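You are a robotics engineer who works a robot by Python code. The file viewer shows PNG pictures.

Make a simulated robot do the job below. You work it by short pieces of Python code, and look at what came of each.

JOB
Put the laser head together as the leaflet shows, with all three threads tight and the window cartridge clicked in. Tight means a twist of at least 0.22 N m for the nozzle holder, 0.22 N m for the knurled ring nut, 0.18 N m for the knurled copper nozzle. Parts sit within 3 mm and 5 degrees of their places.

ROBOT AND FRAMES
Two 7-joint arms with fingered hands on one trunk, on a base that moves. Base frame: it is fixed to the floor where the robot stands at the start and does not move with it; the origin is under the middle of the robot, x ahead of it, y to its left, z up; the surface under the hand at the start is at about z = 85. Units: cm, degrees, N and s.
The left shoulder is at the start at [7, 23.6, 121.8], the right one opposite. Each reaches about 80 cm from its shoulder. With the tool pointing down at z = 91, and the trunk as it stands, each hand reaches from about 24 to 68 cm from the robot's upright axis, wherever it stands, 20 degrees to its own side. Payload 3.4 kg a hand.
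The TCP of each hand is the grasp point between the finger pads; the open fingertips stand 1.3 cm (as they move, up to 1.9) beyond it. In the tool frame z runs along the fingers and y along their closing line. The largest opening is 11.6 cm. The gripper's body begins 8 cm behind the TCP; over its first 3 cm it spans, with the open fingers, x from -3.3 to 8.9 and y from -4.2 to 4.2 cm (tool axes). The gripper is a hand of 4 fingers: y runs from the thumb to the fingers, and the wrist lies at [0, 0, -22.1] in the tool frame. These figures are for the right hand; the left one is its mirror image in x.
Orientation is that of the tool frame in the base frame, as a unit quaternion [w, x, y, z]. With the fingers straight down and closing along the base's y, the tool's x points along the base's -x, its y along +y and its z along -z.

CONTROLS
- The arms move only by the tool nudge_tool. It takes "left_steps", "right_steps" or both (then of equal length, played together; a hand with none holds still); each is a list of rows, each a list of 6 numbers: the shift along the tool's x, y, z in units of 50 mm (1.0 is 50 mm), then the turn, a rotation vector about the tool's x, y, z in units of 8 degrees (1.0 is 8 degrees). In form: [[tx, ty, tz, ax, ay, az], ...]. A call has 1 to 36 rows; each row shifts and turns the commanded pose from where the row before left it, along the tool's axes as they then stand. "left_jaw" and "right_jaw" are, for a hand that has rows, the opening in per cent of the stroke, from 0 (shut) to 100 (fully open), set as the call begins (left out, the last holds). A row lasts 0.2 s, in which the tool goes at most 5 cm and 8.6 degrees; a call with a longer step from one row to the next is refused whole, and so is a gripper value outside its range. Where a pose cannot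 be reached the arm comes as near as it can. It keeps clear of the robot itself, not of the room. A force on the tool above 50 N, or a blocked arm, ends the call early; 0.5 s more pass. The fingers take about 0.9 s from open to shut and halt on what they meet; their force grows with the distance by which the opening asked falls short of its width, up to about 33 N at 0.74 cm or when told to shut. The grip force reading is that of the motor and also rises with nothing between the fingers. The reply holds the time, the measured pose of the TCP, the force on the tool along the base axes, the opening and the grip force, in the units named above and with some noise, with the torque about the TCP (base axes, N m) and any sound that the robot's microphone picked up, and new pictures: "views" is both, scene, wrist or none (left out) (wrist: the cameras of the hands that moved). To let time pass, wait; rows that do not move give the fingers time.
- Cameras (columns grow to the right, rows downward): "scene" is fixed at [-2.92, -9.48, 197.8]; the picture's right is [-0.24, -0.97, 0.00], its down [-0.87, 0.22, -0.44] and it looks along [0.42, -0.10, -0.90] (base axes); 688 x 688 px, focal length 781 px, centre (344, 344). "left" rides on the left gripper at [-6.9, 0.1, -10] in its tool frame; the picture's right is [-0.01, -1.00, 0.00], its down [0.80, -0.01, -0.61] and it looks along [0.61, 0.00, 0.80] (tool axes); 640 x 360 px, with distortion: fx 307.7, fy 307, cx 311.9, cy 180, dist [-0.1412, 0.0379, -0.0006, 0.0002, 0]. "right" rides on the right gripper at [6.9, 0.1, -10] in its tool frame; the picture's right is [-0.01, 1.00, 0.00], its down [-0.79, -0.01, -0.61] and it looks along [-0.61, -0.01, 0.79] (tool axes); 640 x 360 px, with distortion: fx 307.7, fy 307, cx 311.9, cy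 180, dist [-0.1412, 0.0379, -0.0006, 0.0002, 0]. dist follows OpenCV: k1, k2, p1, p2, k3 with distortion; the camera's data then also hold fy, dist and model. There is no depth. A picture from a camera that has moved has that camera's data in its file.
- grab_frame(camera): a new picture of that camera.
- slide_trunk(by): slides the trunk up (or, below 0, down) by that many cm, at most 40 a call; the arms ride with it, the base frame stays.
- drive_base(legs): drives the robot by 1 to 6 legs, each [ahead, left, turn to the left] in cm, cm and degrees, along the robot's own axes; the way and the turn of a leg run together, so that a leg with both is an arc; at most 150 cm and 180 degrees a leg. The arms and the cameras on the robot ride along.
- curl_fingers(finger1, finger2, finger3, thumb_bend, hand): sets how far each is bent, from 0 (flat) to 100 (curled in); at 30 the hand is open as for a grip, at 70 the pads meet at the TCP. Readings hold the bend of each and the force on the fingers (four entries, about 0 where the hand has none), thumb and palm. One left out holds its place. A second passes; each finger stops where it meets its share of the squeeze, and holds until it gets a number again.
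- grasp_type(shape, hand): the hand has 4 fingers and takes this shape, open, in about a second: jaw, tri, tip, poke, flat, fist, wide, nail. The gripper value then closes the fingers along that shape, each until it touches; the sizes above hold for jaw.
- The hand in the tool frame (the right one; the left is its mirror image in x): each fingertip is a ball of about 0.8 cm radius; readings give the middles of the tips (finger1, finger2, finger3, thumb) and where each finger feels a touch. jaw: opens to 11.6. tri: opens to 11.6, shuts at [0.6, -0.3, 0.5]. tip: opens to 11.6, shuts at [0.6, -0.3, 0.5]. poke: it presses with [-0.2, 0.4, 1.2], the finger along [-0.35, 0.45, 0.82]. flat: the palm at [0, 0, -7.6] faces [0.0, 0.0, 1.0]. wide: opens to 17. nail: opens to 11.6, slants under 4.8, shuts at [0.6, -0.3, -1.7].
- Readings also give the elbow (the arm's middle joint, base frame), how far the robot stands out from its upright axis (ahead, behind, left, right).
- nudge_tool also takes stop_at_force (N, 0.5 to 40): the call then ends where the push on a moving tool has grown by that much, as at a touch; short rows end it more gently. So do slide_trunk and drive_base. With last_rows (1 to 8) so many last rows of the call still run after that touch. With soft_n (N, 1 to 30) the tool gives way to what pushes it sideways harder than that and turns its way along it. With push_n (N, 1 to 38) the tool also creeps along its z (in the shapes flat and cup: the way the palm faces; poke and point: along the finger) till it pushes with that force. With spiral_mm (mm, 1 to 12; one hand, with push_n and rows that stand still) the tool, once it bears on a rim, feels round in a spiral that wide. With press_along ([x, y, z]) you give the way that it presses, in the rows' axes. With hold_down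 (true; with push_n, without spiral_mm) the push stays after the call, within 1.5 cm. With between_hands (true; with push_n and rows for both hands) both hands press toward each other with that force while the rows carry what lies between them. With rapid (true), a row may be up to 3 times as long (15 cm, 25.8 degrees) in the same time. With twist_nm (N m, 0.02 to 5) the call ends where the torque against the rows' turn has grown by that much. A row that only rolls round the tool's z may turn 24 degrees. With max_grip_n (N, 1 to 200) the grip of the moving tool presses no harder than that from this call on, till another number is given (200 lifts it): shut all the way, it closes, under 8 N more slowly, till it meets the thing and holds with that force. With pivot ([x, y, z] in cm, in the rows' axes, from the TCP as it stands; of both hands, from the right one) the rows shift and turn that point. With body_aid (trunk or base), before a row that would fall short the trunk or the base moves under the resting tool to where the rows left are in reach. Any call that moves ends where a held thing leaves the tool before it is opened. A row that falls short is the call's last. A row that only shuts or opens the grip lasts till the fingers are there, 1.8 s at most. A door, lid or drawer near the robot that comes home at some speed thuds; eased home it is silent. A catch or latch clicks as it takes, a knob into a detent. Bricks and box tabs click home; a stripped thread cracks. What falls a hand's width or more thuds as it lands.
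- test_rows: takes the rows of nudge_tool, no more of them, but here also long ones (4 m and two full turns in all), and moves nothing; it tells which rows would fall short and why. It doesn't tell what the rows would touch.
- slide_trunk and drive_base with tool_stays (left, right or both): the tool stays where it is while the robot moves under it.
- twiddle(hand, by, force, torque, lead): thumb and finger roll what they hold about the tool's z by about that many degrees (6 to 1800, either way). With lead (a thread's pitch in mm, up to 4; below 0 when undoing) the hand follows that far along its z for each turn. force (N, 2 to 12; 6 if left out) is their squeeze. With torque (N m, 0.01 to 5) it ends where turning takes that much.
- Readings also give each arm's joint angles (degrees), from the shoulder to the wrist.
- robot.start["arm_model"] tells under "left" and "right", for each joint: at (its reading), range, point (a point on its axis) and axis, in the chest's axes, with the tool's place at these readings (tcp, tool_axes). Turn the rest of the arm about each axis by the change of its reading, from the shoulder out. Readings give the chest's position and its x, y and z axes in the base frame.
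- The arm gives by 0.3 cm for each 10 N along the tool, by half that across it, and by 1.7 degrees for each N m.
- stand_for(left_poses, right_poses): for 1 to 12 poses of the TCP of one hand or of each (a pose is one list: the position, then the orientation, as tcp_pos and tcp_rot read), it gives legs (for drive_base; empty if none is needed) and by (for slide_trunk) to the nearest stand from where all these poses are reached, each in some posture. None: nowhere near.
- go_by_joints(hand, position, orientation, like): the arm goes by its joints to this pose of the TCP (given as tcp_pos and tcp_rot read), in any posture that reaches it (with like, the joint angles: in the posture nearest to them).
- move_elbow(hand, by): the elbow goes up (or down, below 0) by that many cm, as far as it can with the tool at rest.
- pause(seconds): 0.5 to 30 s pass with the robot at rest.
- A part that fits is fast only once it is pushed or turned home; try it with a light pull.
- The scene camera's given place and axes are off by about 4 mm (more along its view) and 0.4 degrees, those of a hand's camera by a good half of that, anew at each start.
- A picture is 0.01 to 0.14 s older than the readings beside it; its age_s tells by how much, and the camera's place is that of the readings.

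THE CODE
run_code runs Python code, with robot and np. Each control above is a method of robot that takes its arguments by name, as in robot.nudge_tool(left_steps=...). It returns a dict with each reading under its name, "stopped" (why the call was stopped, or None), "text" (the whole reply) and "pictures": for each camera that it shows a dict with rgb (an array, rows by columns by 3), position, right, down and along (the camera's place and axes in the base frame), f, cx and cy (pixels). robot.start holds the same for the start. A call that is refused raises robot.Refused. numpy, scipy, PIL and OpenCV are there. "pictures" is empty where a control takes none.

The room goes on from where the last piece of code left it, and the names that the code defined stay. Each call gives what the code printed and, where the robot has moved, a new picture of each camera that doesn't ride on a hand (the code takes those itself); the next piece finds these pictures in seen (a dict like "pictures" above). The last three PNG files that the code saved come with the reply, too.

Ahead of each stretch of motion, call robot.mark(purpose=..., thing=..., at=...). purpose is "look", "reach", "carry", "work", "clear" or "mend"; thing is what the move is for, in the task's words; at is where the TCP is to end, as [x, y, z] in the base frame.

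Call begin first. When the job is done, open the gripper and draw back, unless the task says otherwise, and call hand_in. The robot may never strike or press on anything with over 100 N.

Request:
begin()

```text
The code runs in /workdir/runs/start0.
clock: 0.0
left_tcp_pos: [46.52, -0.89, 124.74]
left_tcp_rot: [-0.001, -0.001, 1.0, 0.0]
left_ft_force: [-0.8, 0.0, -1.2]
left_moment: [-0.01, 0.01, 0.02]
left_finger_gap: 11.58
left_grip_force: 0.1
left_shape: jaw
left_bend: [30.0, 30.0, 30.0, 30.0]
left_finger forces: [0.0, 0.1, 0.0, 0.0, 0.1, 0.1]
left_fingertips: [[-1.9, 6.61, 0.48], [1.89, 6.57, 0.43], [1.92, -6.63, 0.48], [-1.91, -6.56, 0.57]]
left_joint angles: [113.7, 3.6, -74.9, 61.3, -75.6, 114.9, -25.9]
left_elbow: [32.18, 22.49, 133.62]
right_tcp_pos: [36.34, -46.3, 119.82]
right_tcp_rot: [-0.001, 0.0, 1.0, 0.001]
right_ft_force: [0.0, 0.0, -0.1]
right_moment: [0.0, 0.0, 0.01]
right_finger_gap: 11.6
right_grip_force: 0.0
right_shape: jaw
right_bend: [30.0, 30.0, 30.0, 30.0]
right_finger forces: [0.0, 0.0, 0.0, 0.1, 0.0, 0.1]
right_fingertips: [[1.87, 6.7, 0.51], [-1.93, 6.61, 0.49], [-1.95, -6.61, 0.49], [1.91, -6.54, 0.45]]
right_joint angles: [14.6, 118.9, -0.3, 98.5, -59.6, 100.1, 97.4]
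right_elbow: [6.4, -47.39, 135.3]
trunk travel left (down, up): [-72.5, 21.5]
robot x, y, heading: [-0.01, 0.19, -0.1]
stands out: [56.1, 26.3, 29.6, 54.7]
chest position: [0.34, -0.2, 121.71]
chest axes: [[1.0, 0.0, -0.0023], [0.0, 1.0, 0.0017], [0.0023, -0.0017, 1.0]]
at 0 s; pictures: scene
```

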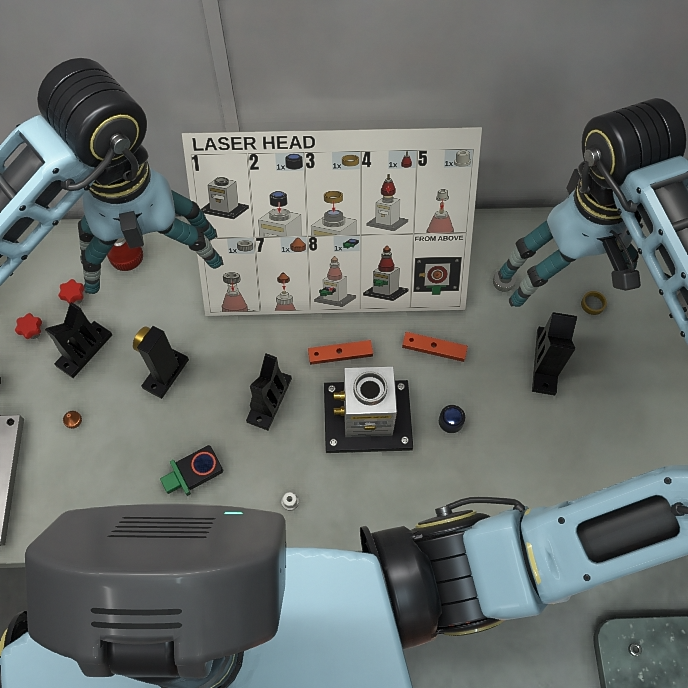

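```python
from PIL import Image
import cv2
S=robot.start
print(S.keys())
p=S['pictures']['scene']
print({k:v for k,v in p.items() if k!='rgb'})
im=Image.fromarray(p['rgb'])
im.crop((175,120,495,325)).resize((1600,1025),Image.LANCZOS).save('leaf.png')
l=robot.grab_frame(camera='left'); r=robot.grab_frame(camera='right')
print(l['text'])
print(l.keys(), l['pictures'].keys())
Image.fromarray(l['pictures']['left']['rgb']).resize((1280,720),Image.LANCZOS).save('l.png')
Image.fromarray(r['pictures']['right']['rgb']).resize((1280,720),Image.LANCZOS).save('r.png')
print({k:v for k,v in l['pictures']['left'].items() if k!='rgb'})
print(S['arm_model'])
```

```text
dict_keys(['stopped', 'text', 'clock', 'left_tcp_pos', 'left_tcp_rot', 'left_ft_force', 'left_moment', 'left_finger_gap', 'left_grip_force', 'left_shape', 'left_bend', 'left_finger forces', 'left_fingertips', 'left_joint angles', 'left_elbow', 'right_tcp_pos', 'right_tcp_rot', 'right_ft_force', 'right_moment', 'right_finger_gap', 'right_grip_force', 'right_shape', 'right_bend', 'right_finger forces', 'right_fingertips', 'right_joint angles', 'right_elbow', 'trunk travel left (down, up)', 'robot x, y, heading', 'stands out', 'chest position', 'chest axes', 'pictures', 'arm_model'])
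{'position': array([ -2.92,  -9.48, 197.8 ]), 'right': array([-0.2391, -0.971 ,  0.    ]), 'down': array([-0.8735,  0.2151, -0.4368]), 'along': array([ 0.4241, -0.1044, -0.8996]), 'f': 781.3, 'cx': 344.0, 'cy': 344.0, 'age_s': 0.106}
taken
dict_keys(['stopped', 'text', 'taken', 'pictures']) dict_keys(['left'])
{'position': array([ 53.42,  -0.87, 134.84]), 'right': array([ 9.6e-03, -1.0e+00, -1.0e-04]), 'down': array([-0.7945, -0.0076,  0.6072]), 'along': array([-0.6072, -0.0057, -0.7945]), 'f': 307.7, 'cx': 311.9, 'cy': 180.0, 'fy': 307.0, 'dist': array([-0.1412,  0.0379, -0.0006,  0.0002,  0.    ]), 'model': 'radial', 'age_s': 0.045}
{'left': {'at': [113.68, 3.58, -74.9, 61.34, -75.63, 114.93, -25.86], 'range': [[-66.0, 170.0], [-23.0, 147.0], [-147.0, 147.0], [2.0, 144.0], [-164.0, 164.0], [-115.0, 115.0], [-172.0, 172.0]], 'point': [[6.72, 17.12, 0.0], [6.72, 23.81, -0.01], [14.21, 24.33, 3.29], [31.55, 22.77, 11.76], [37.74, 16.34, 16.54], [45.87, -0.48, 25.31], [45.89, -0.49, 19.81]], 'axis': [[0.0, -1.0, 0.0017], [-0.4038, 0.0015, 0.9149], [-0.9131, -0.063, -0.4029], [0.4047, -0.2614, -0.8763], [-0.3939, 0.815, -0.425], [0.8999, 0.4361, 0.0022], [-0.0037, 0.0025, 1.0]], 'slides': [False, False, False, False, False, False, False], 'tcp': [45.95, -0.53, 3.17], 'tool_axes': [[-1.0, 0.0001, -0.0037], [0.0001, 1.0, -0.0025], [0.0037, -0.0025, -1.0]]}, 'right': {'at': [14.56, 118.9, -0.28, 98.45, -59.59, 100.06, 97.37], 'range': [[-66.0, 170.0], [-23.0, 147.0], [-147.0, 147.0], [2.0, 144.0], [-164.0, 164.0], [-115.0, 115.0], [-172.0, 172.0]], 'point': [[6.72, -16.72, 0.05], [6.72, -23.41, 0.06], [5.71, -30.58, 3.91], [6.14, -47.33, 13.61], [15.68, -48.58, 16.77], [35.82, -45.97, 20.44], [35.84, -45.98, 14.94]], 'axis': [[0.0, -1.0, 0.0017], [-0.9673, -0.0004, -0.2536], [-0.1226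, -0.8746, 0.469], [-0.2174, 0.4848, 0.8472], [0.9759, 0.1267, 0.1779], [-0.1282, 0.9917, -0.0028], [0.0036, -0.0024, -1.0]], 'slides': [False, False, False, False, False, False, False], 'tcp': [35.9, -46.02, -1.7], 'tool_axes': [[-1.0, 0.0, -0.0036], [0.0, 1.0, -0.0024], [0.0036, -0.0024, -1.0]]}}
at 0 s; pictures: leaf.png, l.png, r.png
```

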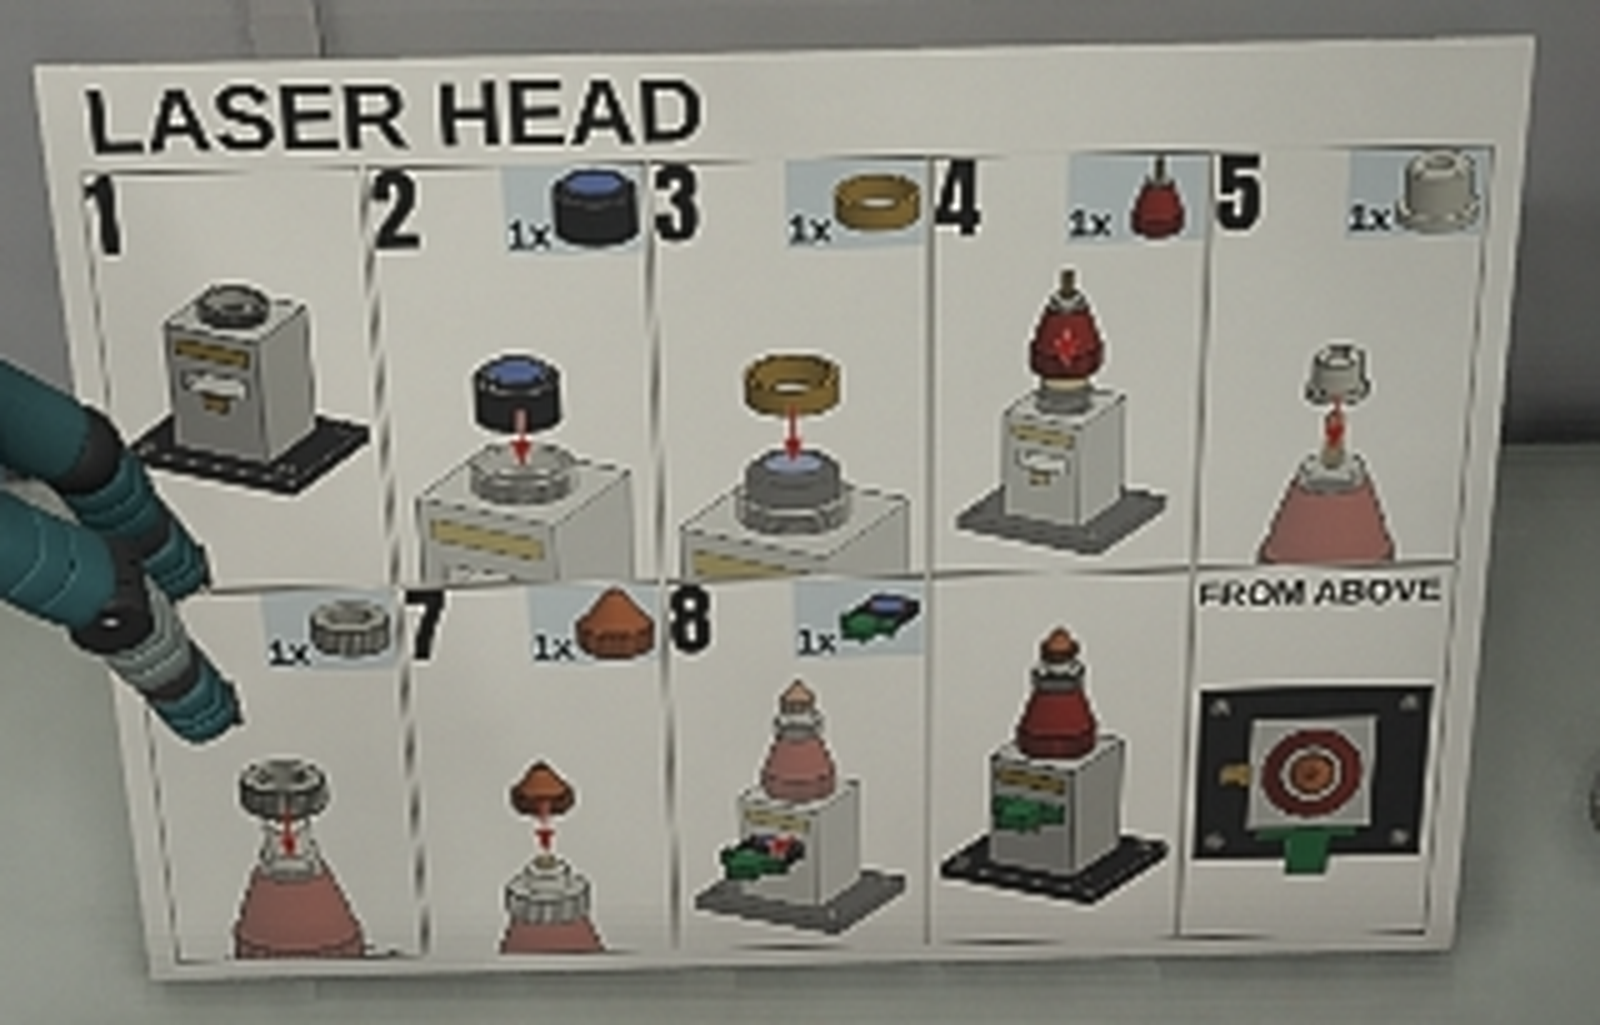

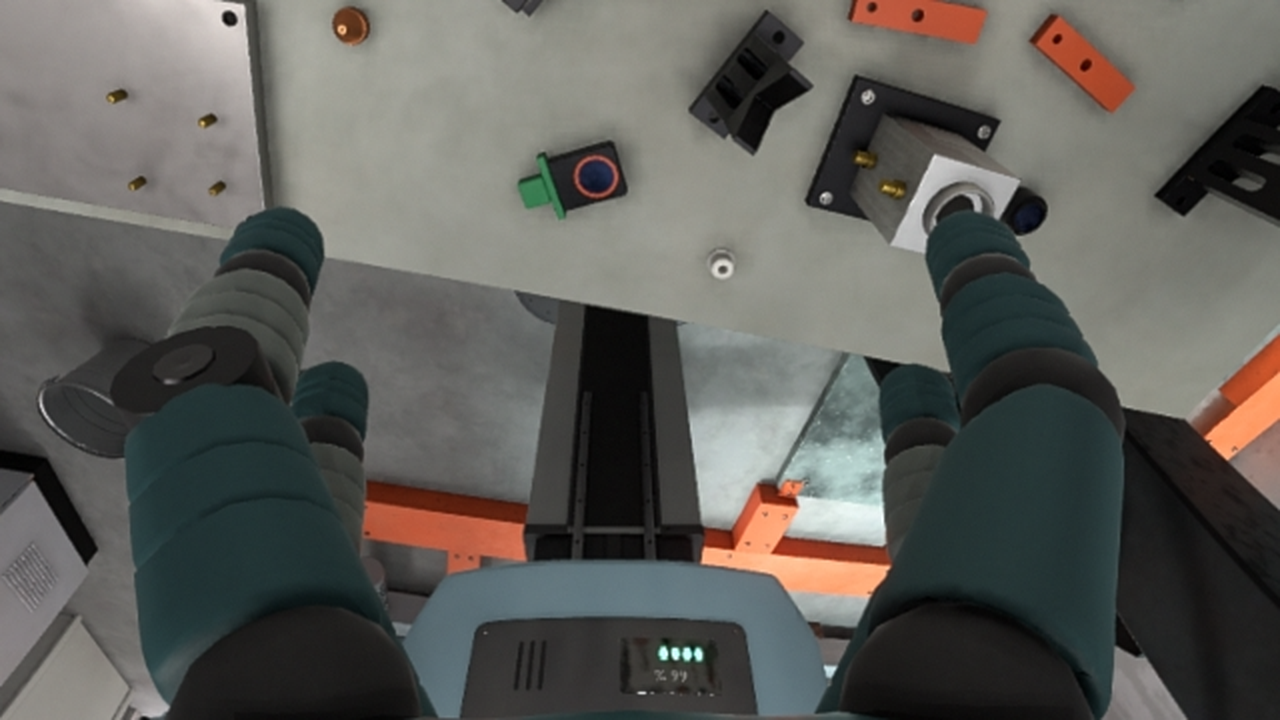

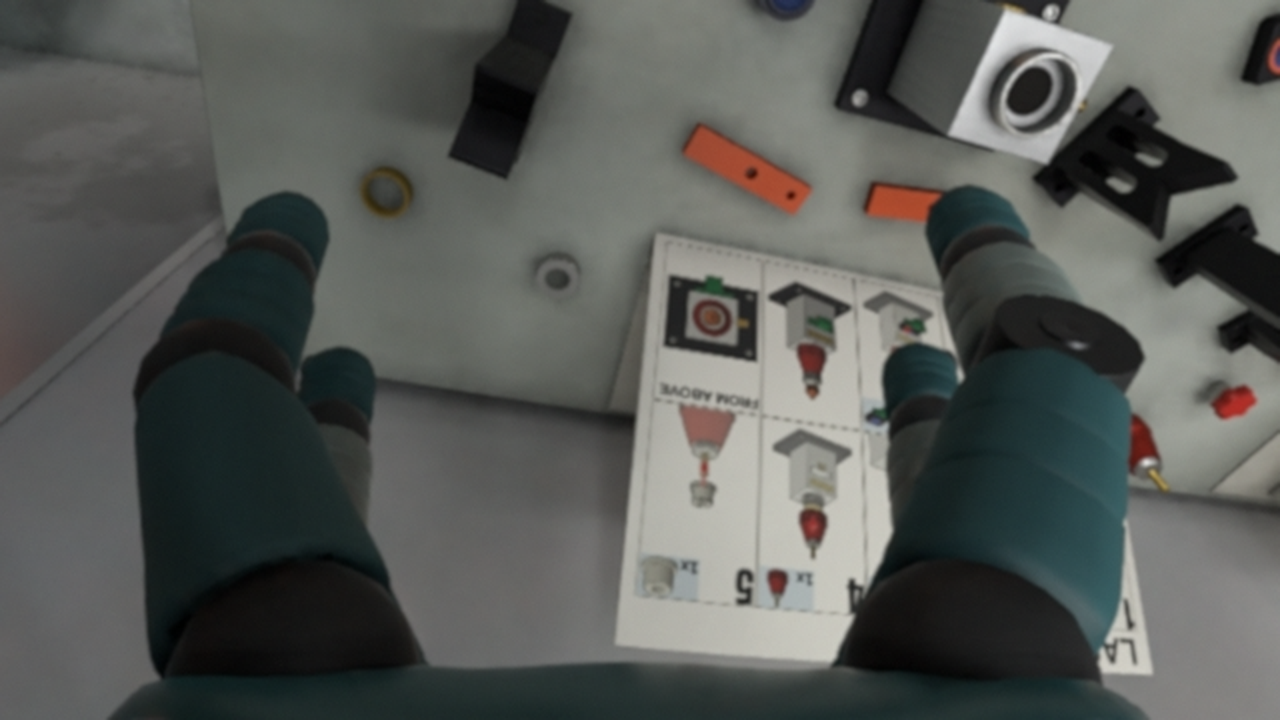

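```python
ims=[robot.grab_frame(camera='scene')['pictures']['scene']['rgb'].astype(float) for _ in range(8)]
avg=np.mean(ims,0).astype(np.uint8)
SC0=avg.copy()
im=Image.fromarray(avg)
im.crop((0,220,344,560)).resize((1376,1360),Image.LANCZOS).save('a.png')
im.crop((300,220,644,560)).resize((1376,1360),Image.LANCZOS).save('b.png')
im.crop((175,120,495,325)).resize((1920,1230),Image.BICUBIC).save('leaf.png')
```

```text
at 0 s; pictures: a.png, b.png, leaf.png
```

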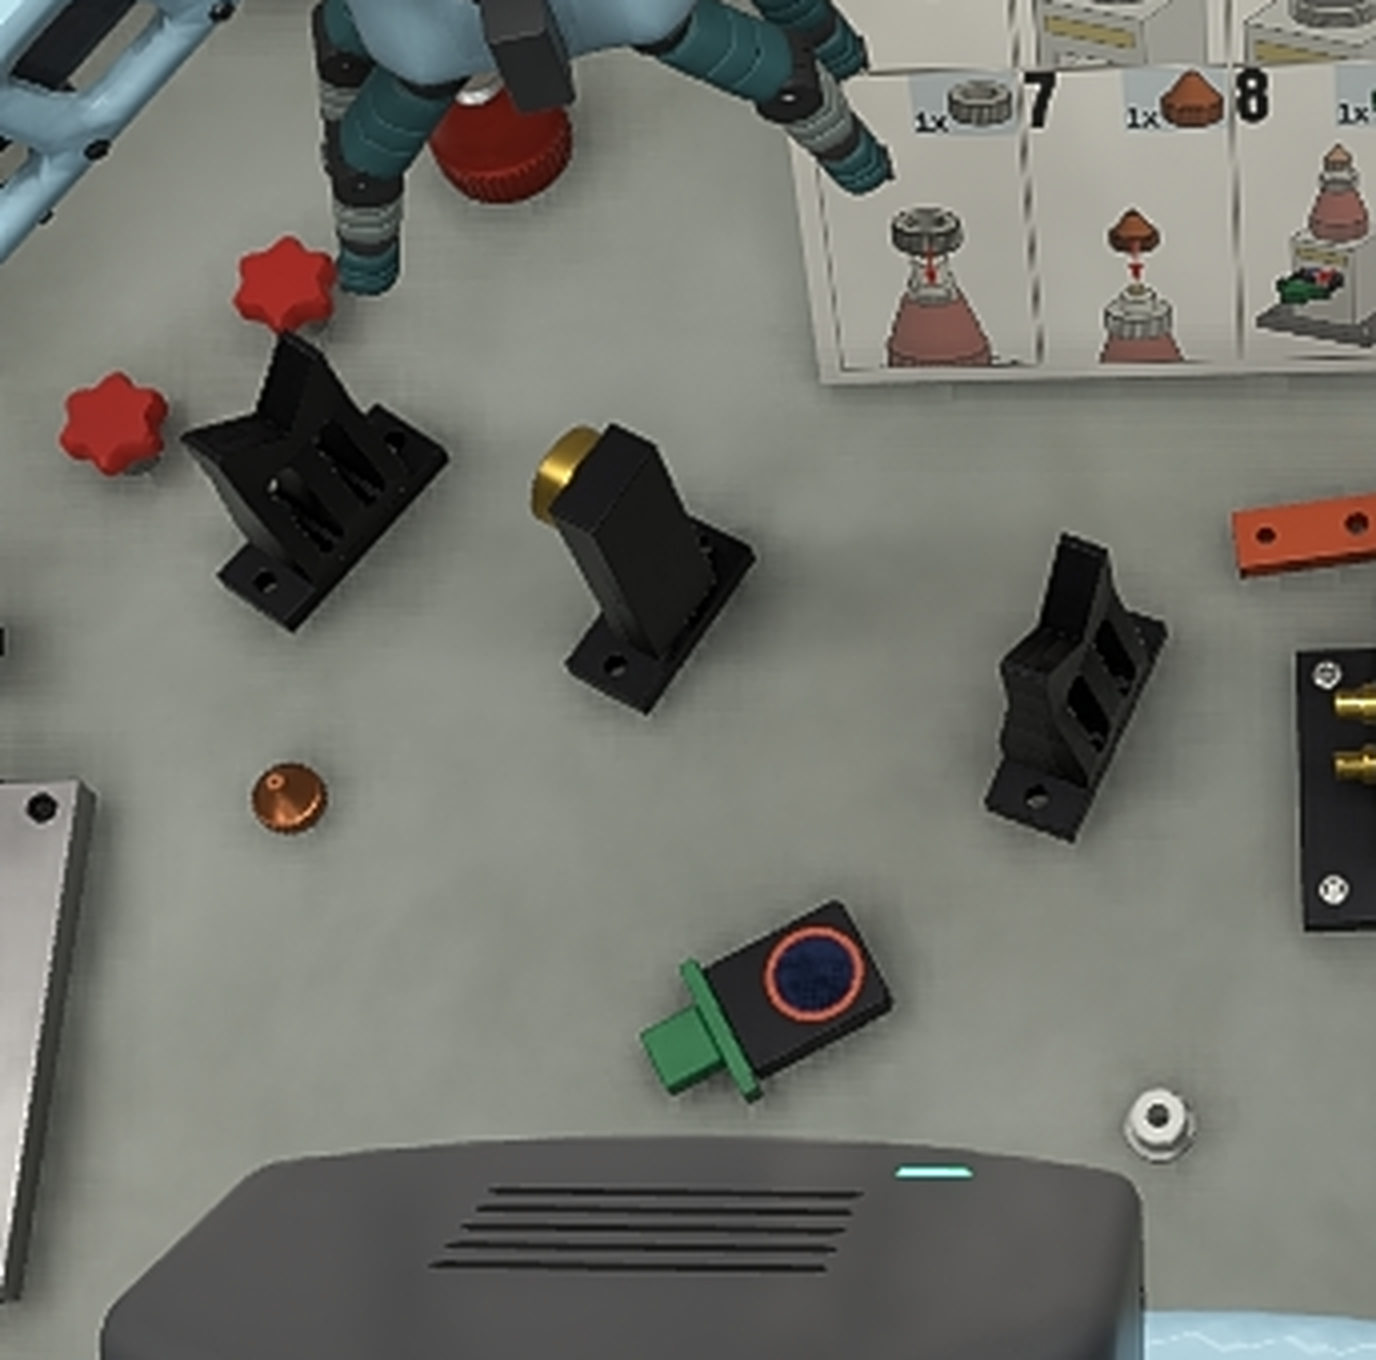

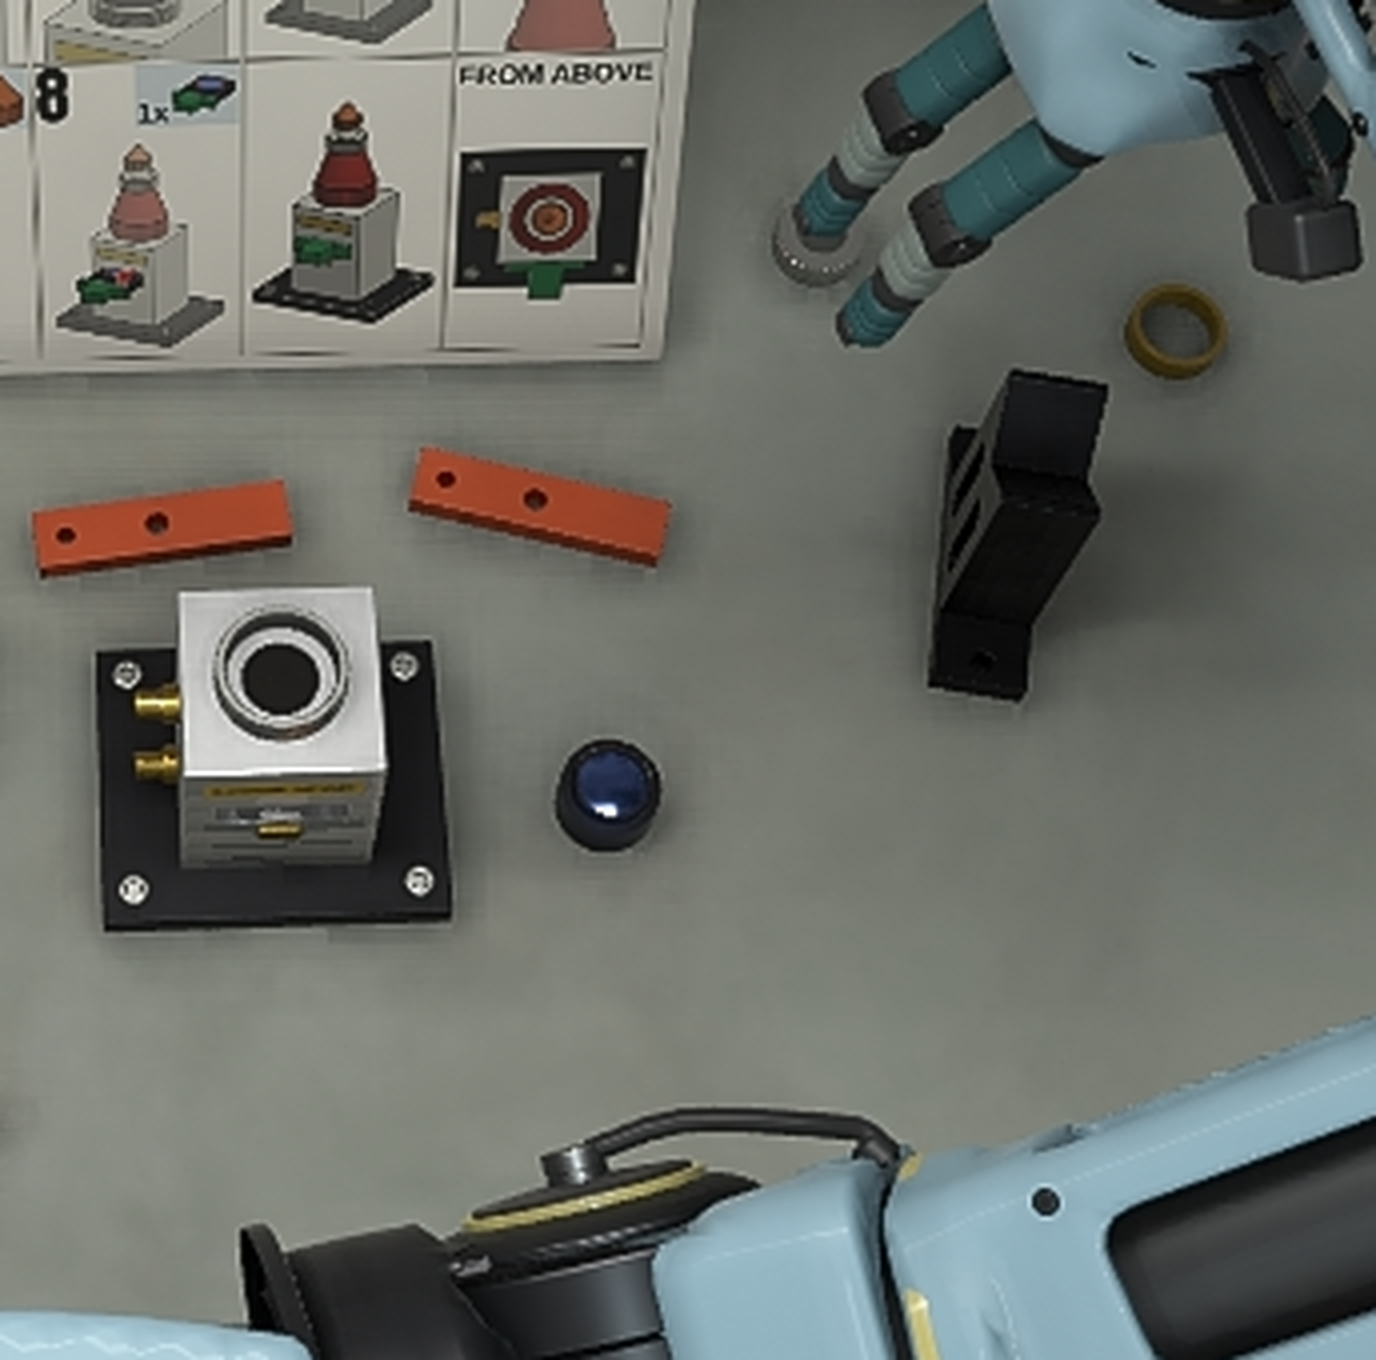

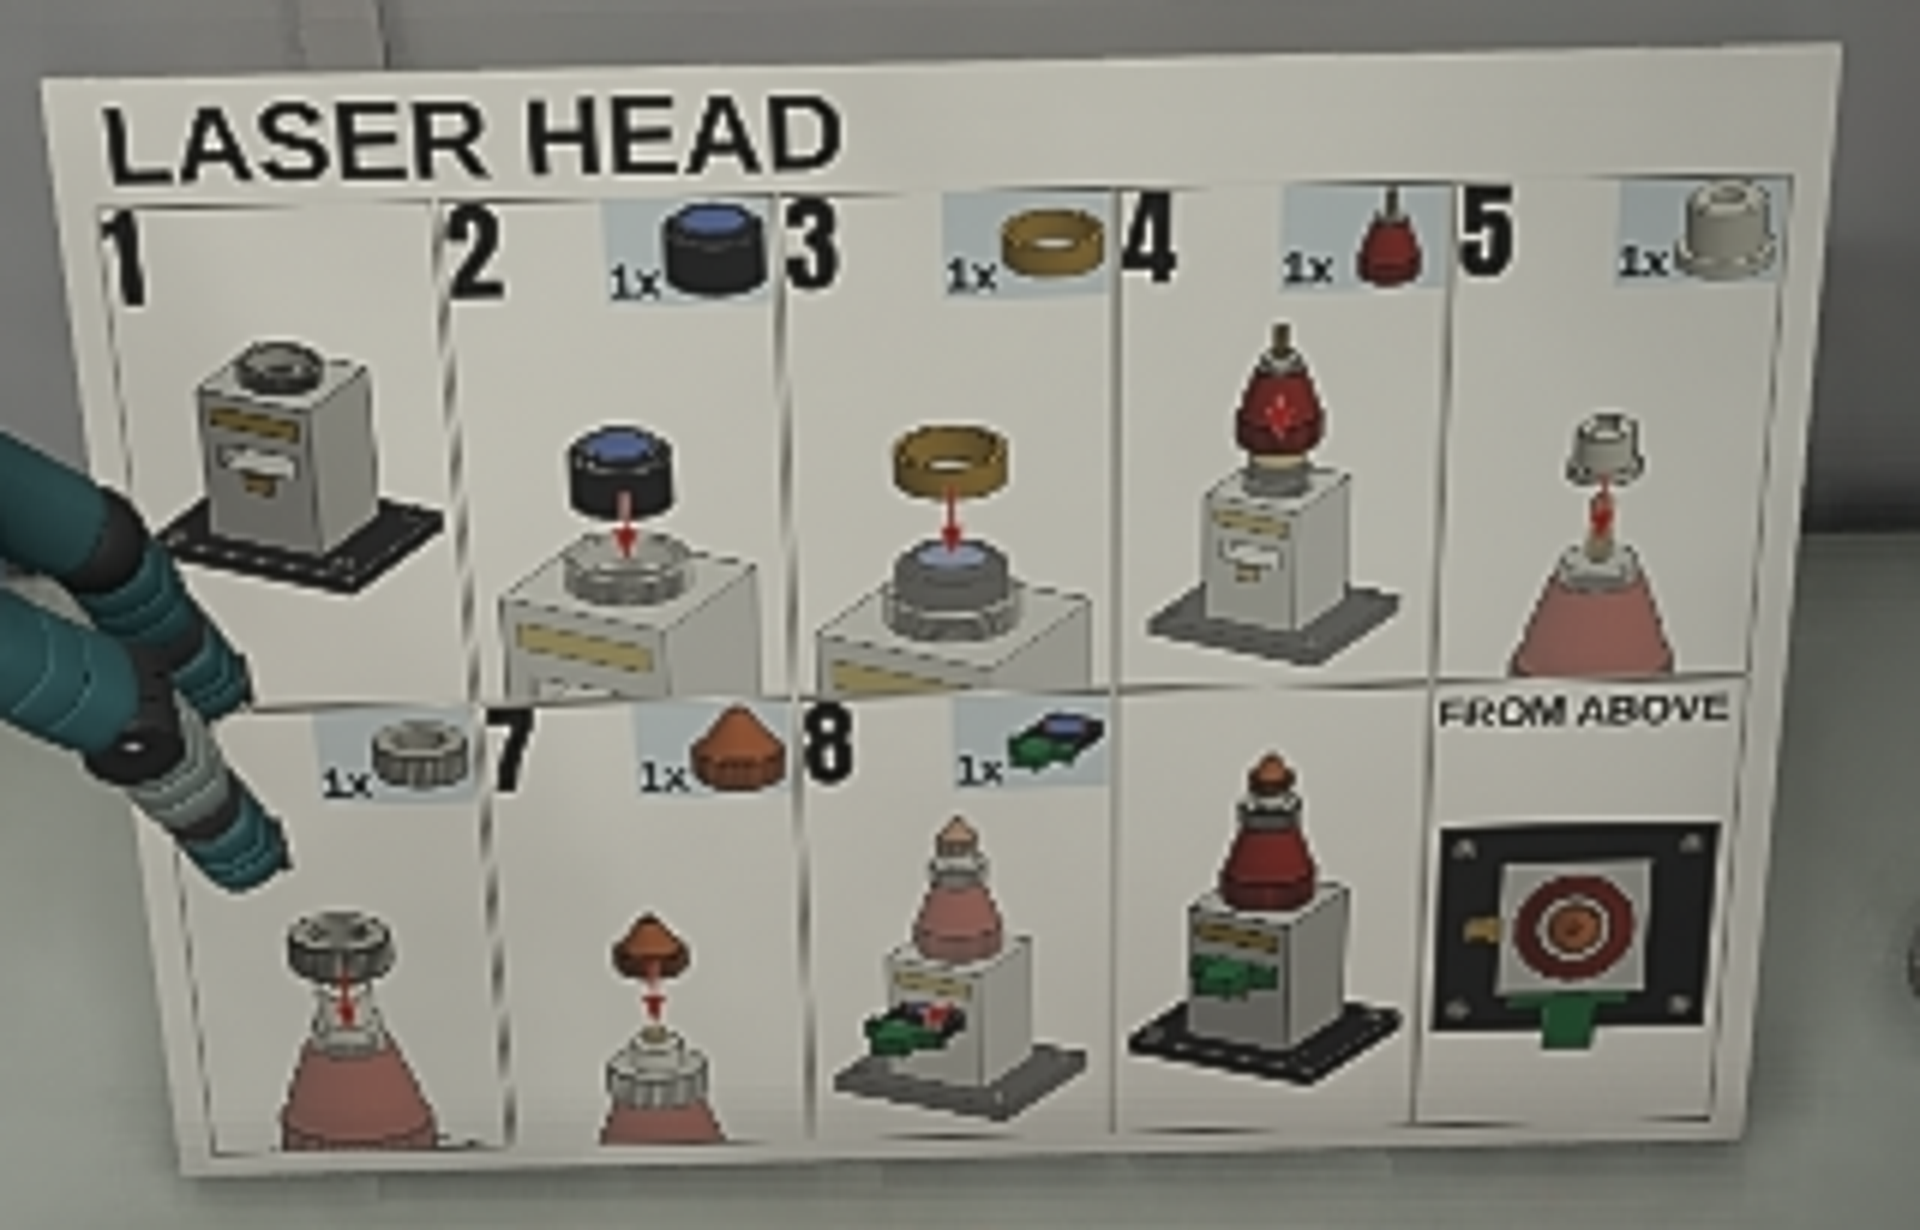

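```python
from scipy.spatial.transform import Rotation as Rot
from scipy.optimize import least_squares
np.set_printoptions(precision=2,suppress=True,linewidth=160)
def grab(cam,n=4):
    ps=[robot.grab_frame(camera=cam)['pictures'][cam] for _ in range(n)]
    p=dict(ps[-1]); p['rgb']=np.mean([q['rgb'].astype(float) for q in ps],0).round().astype(np.uint8)
    for k in('position','right','down','along'): p[k]=np.mean([q[k] for q in ps],0)
    return p
def Kd(p):
    K=np.array([[p['f'],0,p['cx']],[0,p.get('fy',p['f']),p['cy']],[0,0,1.]])
    return K,np.array(p.get('dist',np.zeros(5)),float)
def Rc(p):
    R=np.array([p['right'],p['down'],p['along']],float)
    u,_,vt=np.linalg.svd(R); return u@vt
def ray(p,uv):
    K,d=Kd(p)
    n=cv2.undistortPointsIter(np.array([[uv]],float),K,d,None,None,(cv2.TERM_CRITERIA_COUNT|cv2.TERM_CRITERIA_EPS,50,1e-9))[0,0]
    v=Rc(p).T@np.array([n[0],n[1],1]); return np.array(p['position'],float),v/np.linalg.norm(v)
def onz(p,uv,z):
    o,v=ray(p,uv); return o+v*(z-o[2])/v[2]
def proj(p,X):
    X=np.atleast_2d(np.array(X,float)); K,d=Kd(p)
    Y=(X-p['position'])@Rc(p).T
    return cv2.projectPoints(Y,np.zeros(3),np.zeros(3),K,d)[0][:,0]
def tri(*obs):
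    A=np.zeros((3,3));b=np.zeros(3);rs=[]
    for p,uv in obs:
        o,v=ray(p,uv);M=np.eye(3)-np.outer(v,v);A+=M;b+=M@o;rs.append((o,M))
    X=np.linalg.solve(A,b); return X,[round(float(np.linalg.norm(M@(X-o))),2) for o,M in rs]
def crop(p,box,s,name,grid=10,marks=None,gamma=1.0):
    from PIL import ImageDraw
    x0,y0,x1,y1=box
    a=p['rgb']
    if gamma!=1: a=(255*(a/255.)**gamma).astype(np.uint8)
    im=Image.fromarray(a).crop(box).resize(((x1-x0)*s,(y1-y0)*s),Image.BICUBIC)
    d=ImageDraw.Draw(im)
    if grid:
        for x in range((x0//grid+1)*grid,x1,grid):
            X=(x-x0+.5)*s; d.line([X,0,X,8],fill=(255,255,0)); d.text((X+2,8),str(x),fill=(255,255,0))
        for y in range((y0//grid+1)*grid,y1,grid):
            Y=(y-y0+.5)*s; d.line([0,Y,8,Y],fill=(255,255,0)); d.text((10,Y-5),str(y),fill=(255,255,0))
    if marks is not None:
        for u,v in marks:
            X=(u-x0+.5)*s;Y=(v-y0+.5)*s; d.ellipse([X-1.5,Y-1.5,X+1.5,Y+1.5],fill=(0,255,0))
    if name: im.save(name)
    return im
SC=grab('scene',8);L0=grab('left',8);R0=grab('right',8)
crop(SC,(310,350,480,470),8,'a.png')
crop(L0,(390,20,540,140),9,'b.png')
crop(R0,(360,0,570,100),7,'c.png')
```

```text
at 0 s; pictures: a.png, b.png, c.png
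```

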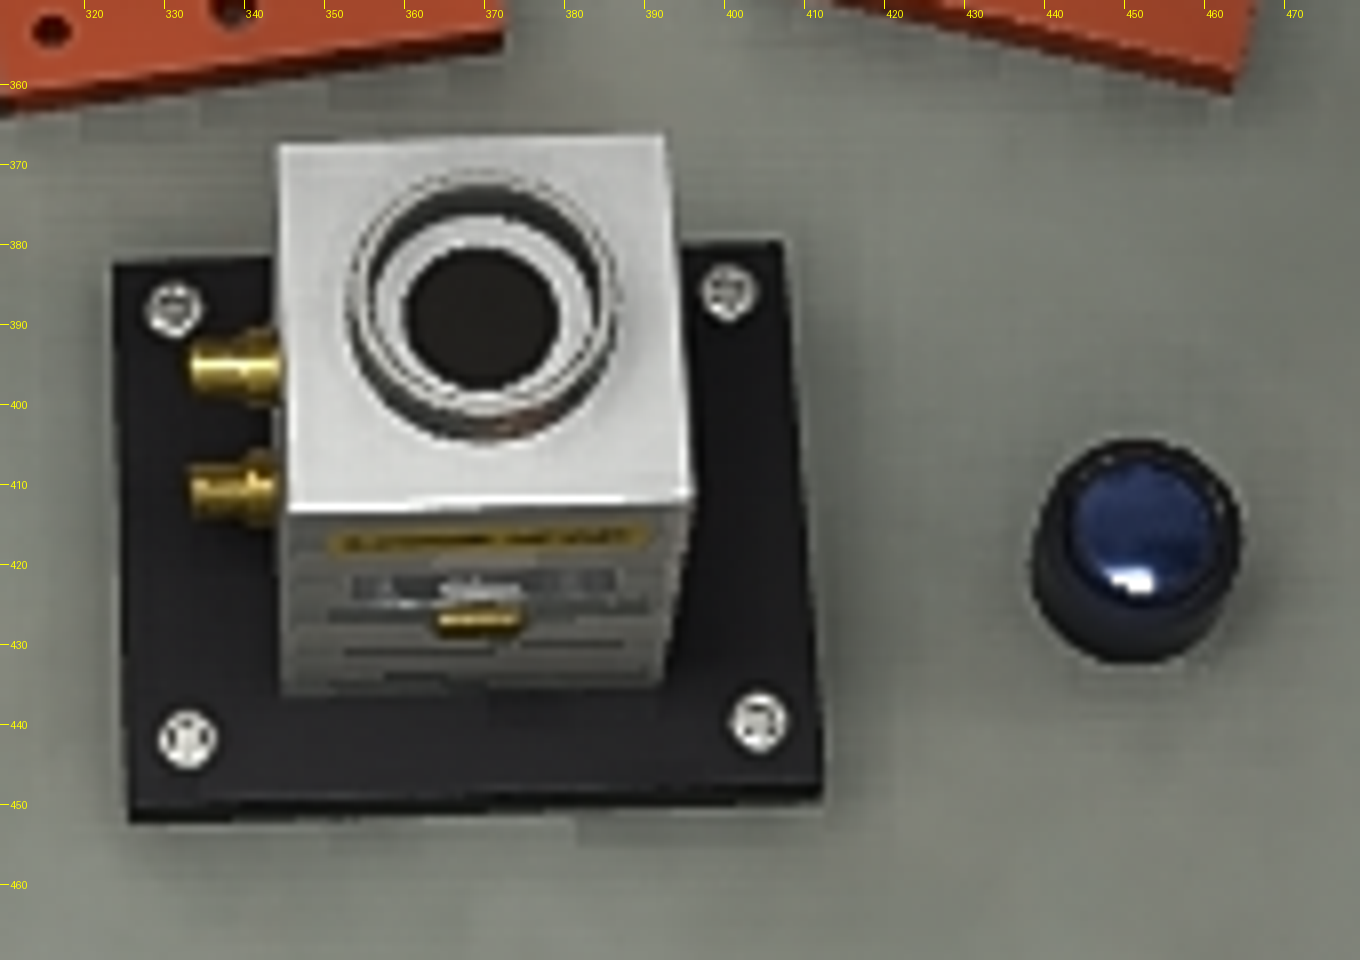

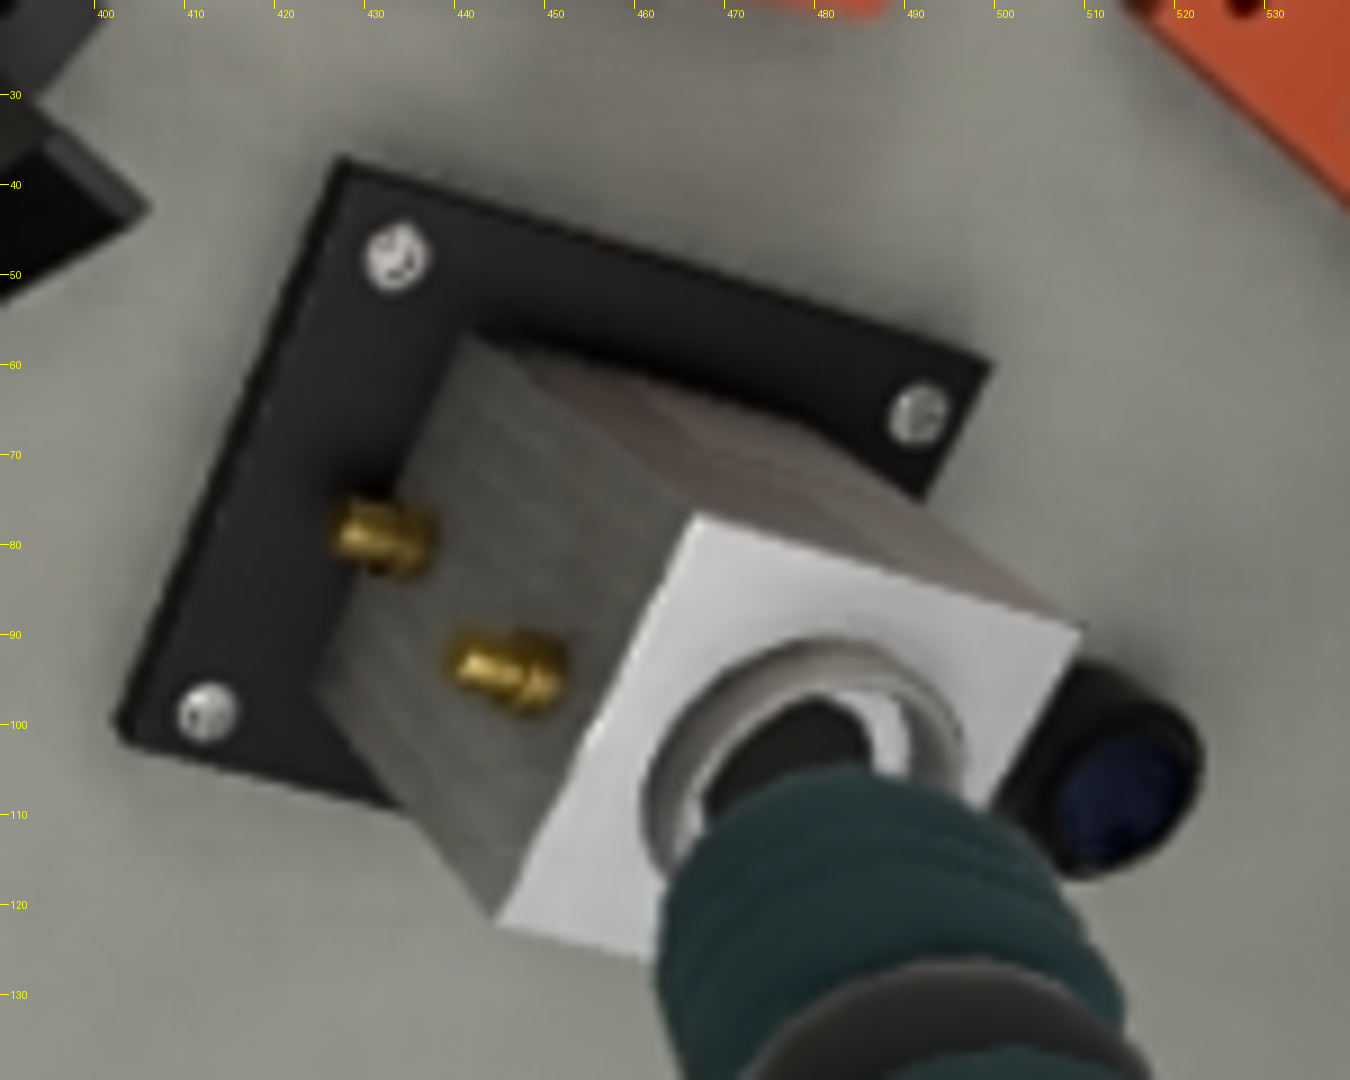

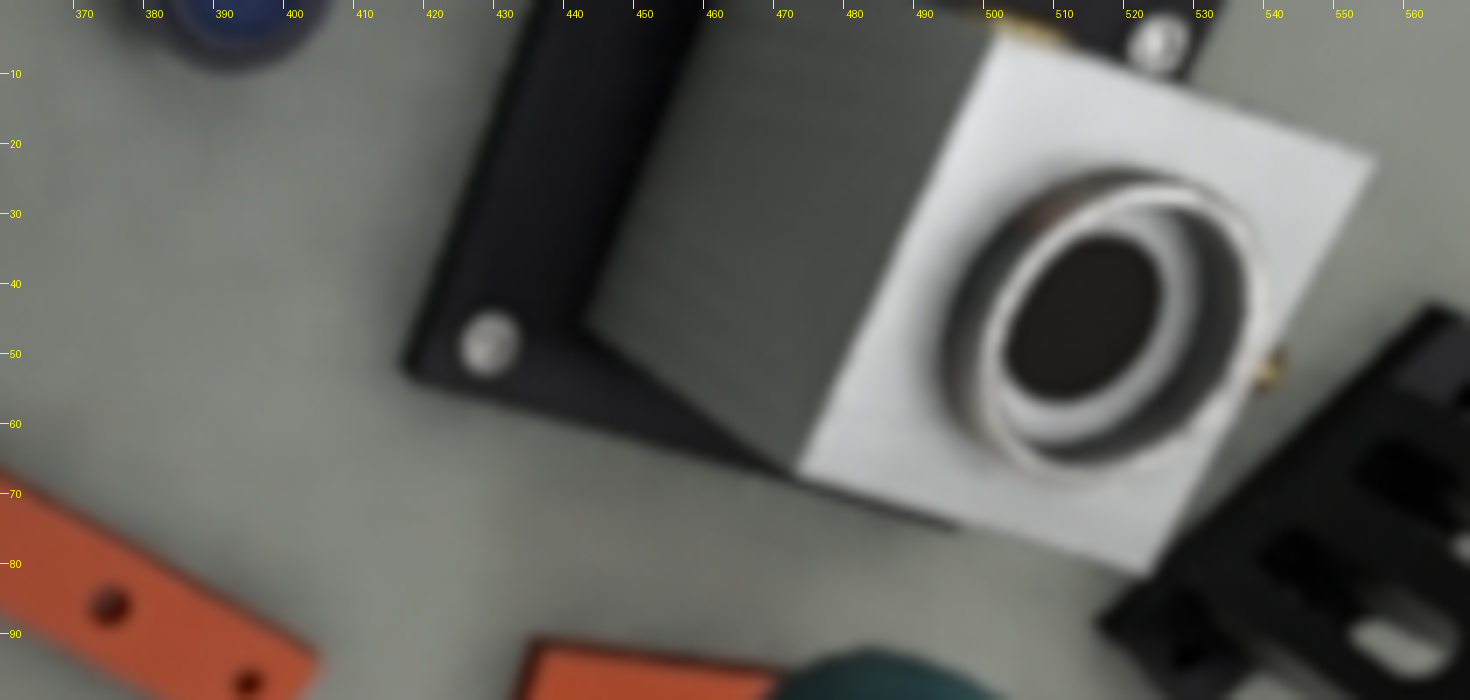

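```python
sc=dict(FL=(344.25,367.6),FR=(392.5,366.25),NR=(396.25,411.6),NL=(345.5,413.4),sFL=(331.4,388.1),sFR=(400.6,385.9),sNL=(332.9,441.9),sNR=(404.4,439.75))
lc=dict(FL=(466.8,76.4),FR=(510.1,89.5),NL=(444.4,122.1),sFL=(433.5,48.1),sFR=(491.5,65.6),sNL=(412.6,98.6))
rc=dict(NR=(502.4,4.1),NL=(556.4,22.2),FL=(523.2,81.6),FR=(473.1,66.9),sFR=(429.5,48.6),sNL=(524.8,5.8))
for k in sc:
    o=[(SC,sc[k])]+([(L0,lc[k])] if k in lc else [])+([(R0,rc[k])] if k in rc else [])
    if len(o)>1: print(k,*tri(*o))
    if k in lc and k in rc: print('   LR',*tri((L0,lc[k]),(R0,rc[k])))
crop(R0,(160,60,320,170),8,'a.png')
crop(L0,(150,0,390,150),6,'b.png')
crop(R0,(540,170,640,270),10,'c.png')
```

```text
FL [ 41.19 -20.97  95.95] [0.59, 0.37, 0.37]
   LR [ 41.01 -21.37  95.91] [0.09, 0.09]
FR [ 39.74 -27.78  95.96] [0.65, 0.38, 0.44]
   LR [ 39.54 -28.22  95.92] [0.1, 0.1]
NR [ 33.15 -26.09  95.15] [0.35, 0.35]
NL [ 34.41 -19.53  95.94] [0.63, 0.4, 0.38]
   LR [ 34.23 -19.96  95.93] [0.07, 0.07]
sFL [ 42.43 -18.95  87.58] [0.37, 0.37]
sFR [ 40.18 -29.75  86.47] [0.66, 0.33, 0.47]
   LR [ 39.99 -30.14  86.35] [0.13, 0.13]
sNL [ 33.92 -17.55  86.41] [0.7, 0.41, 0.41]
   LR [ 33.73 -17.97  86.37] [0.09, 0.09]
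at 0 s; pictures: a.png, b.png, c.png
```

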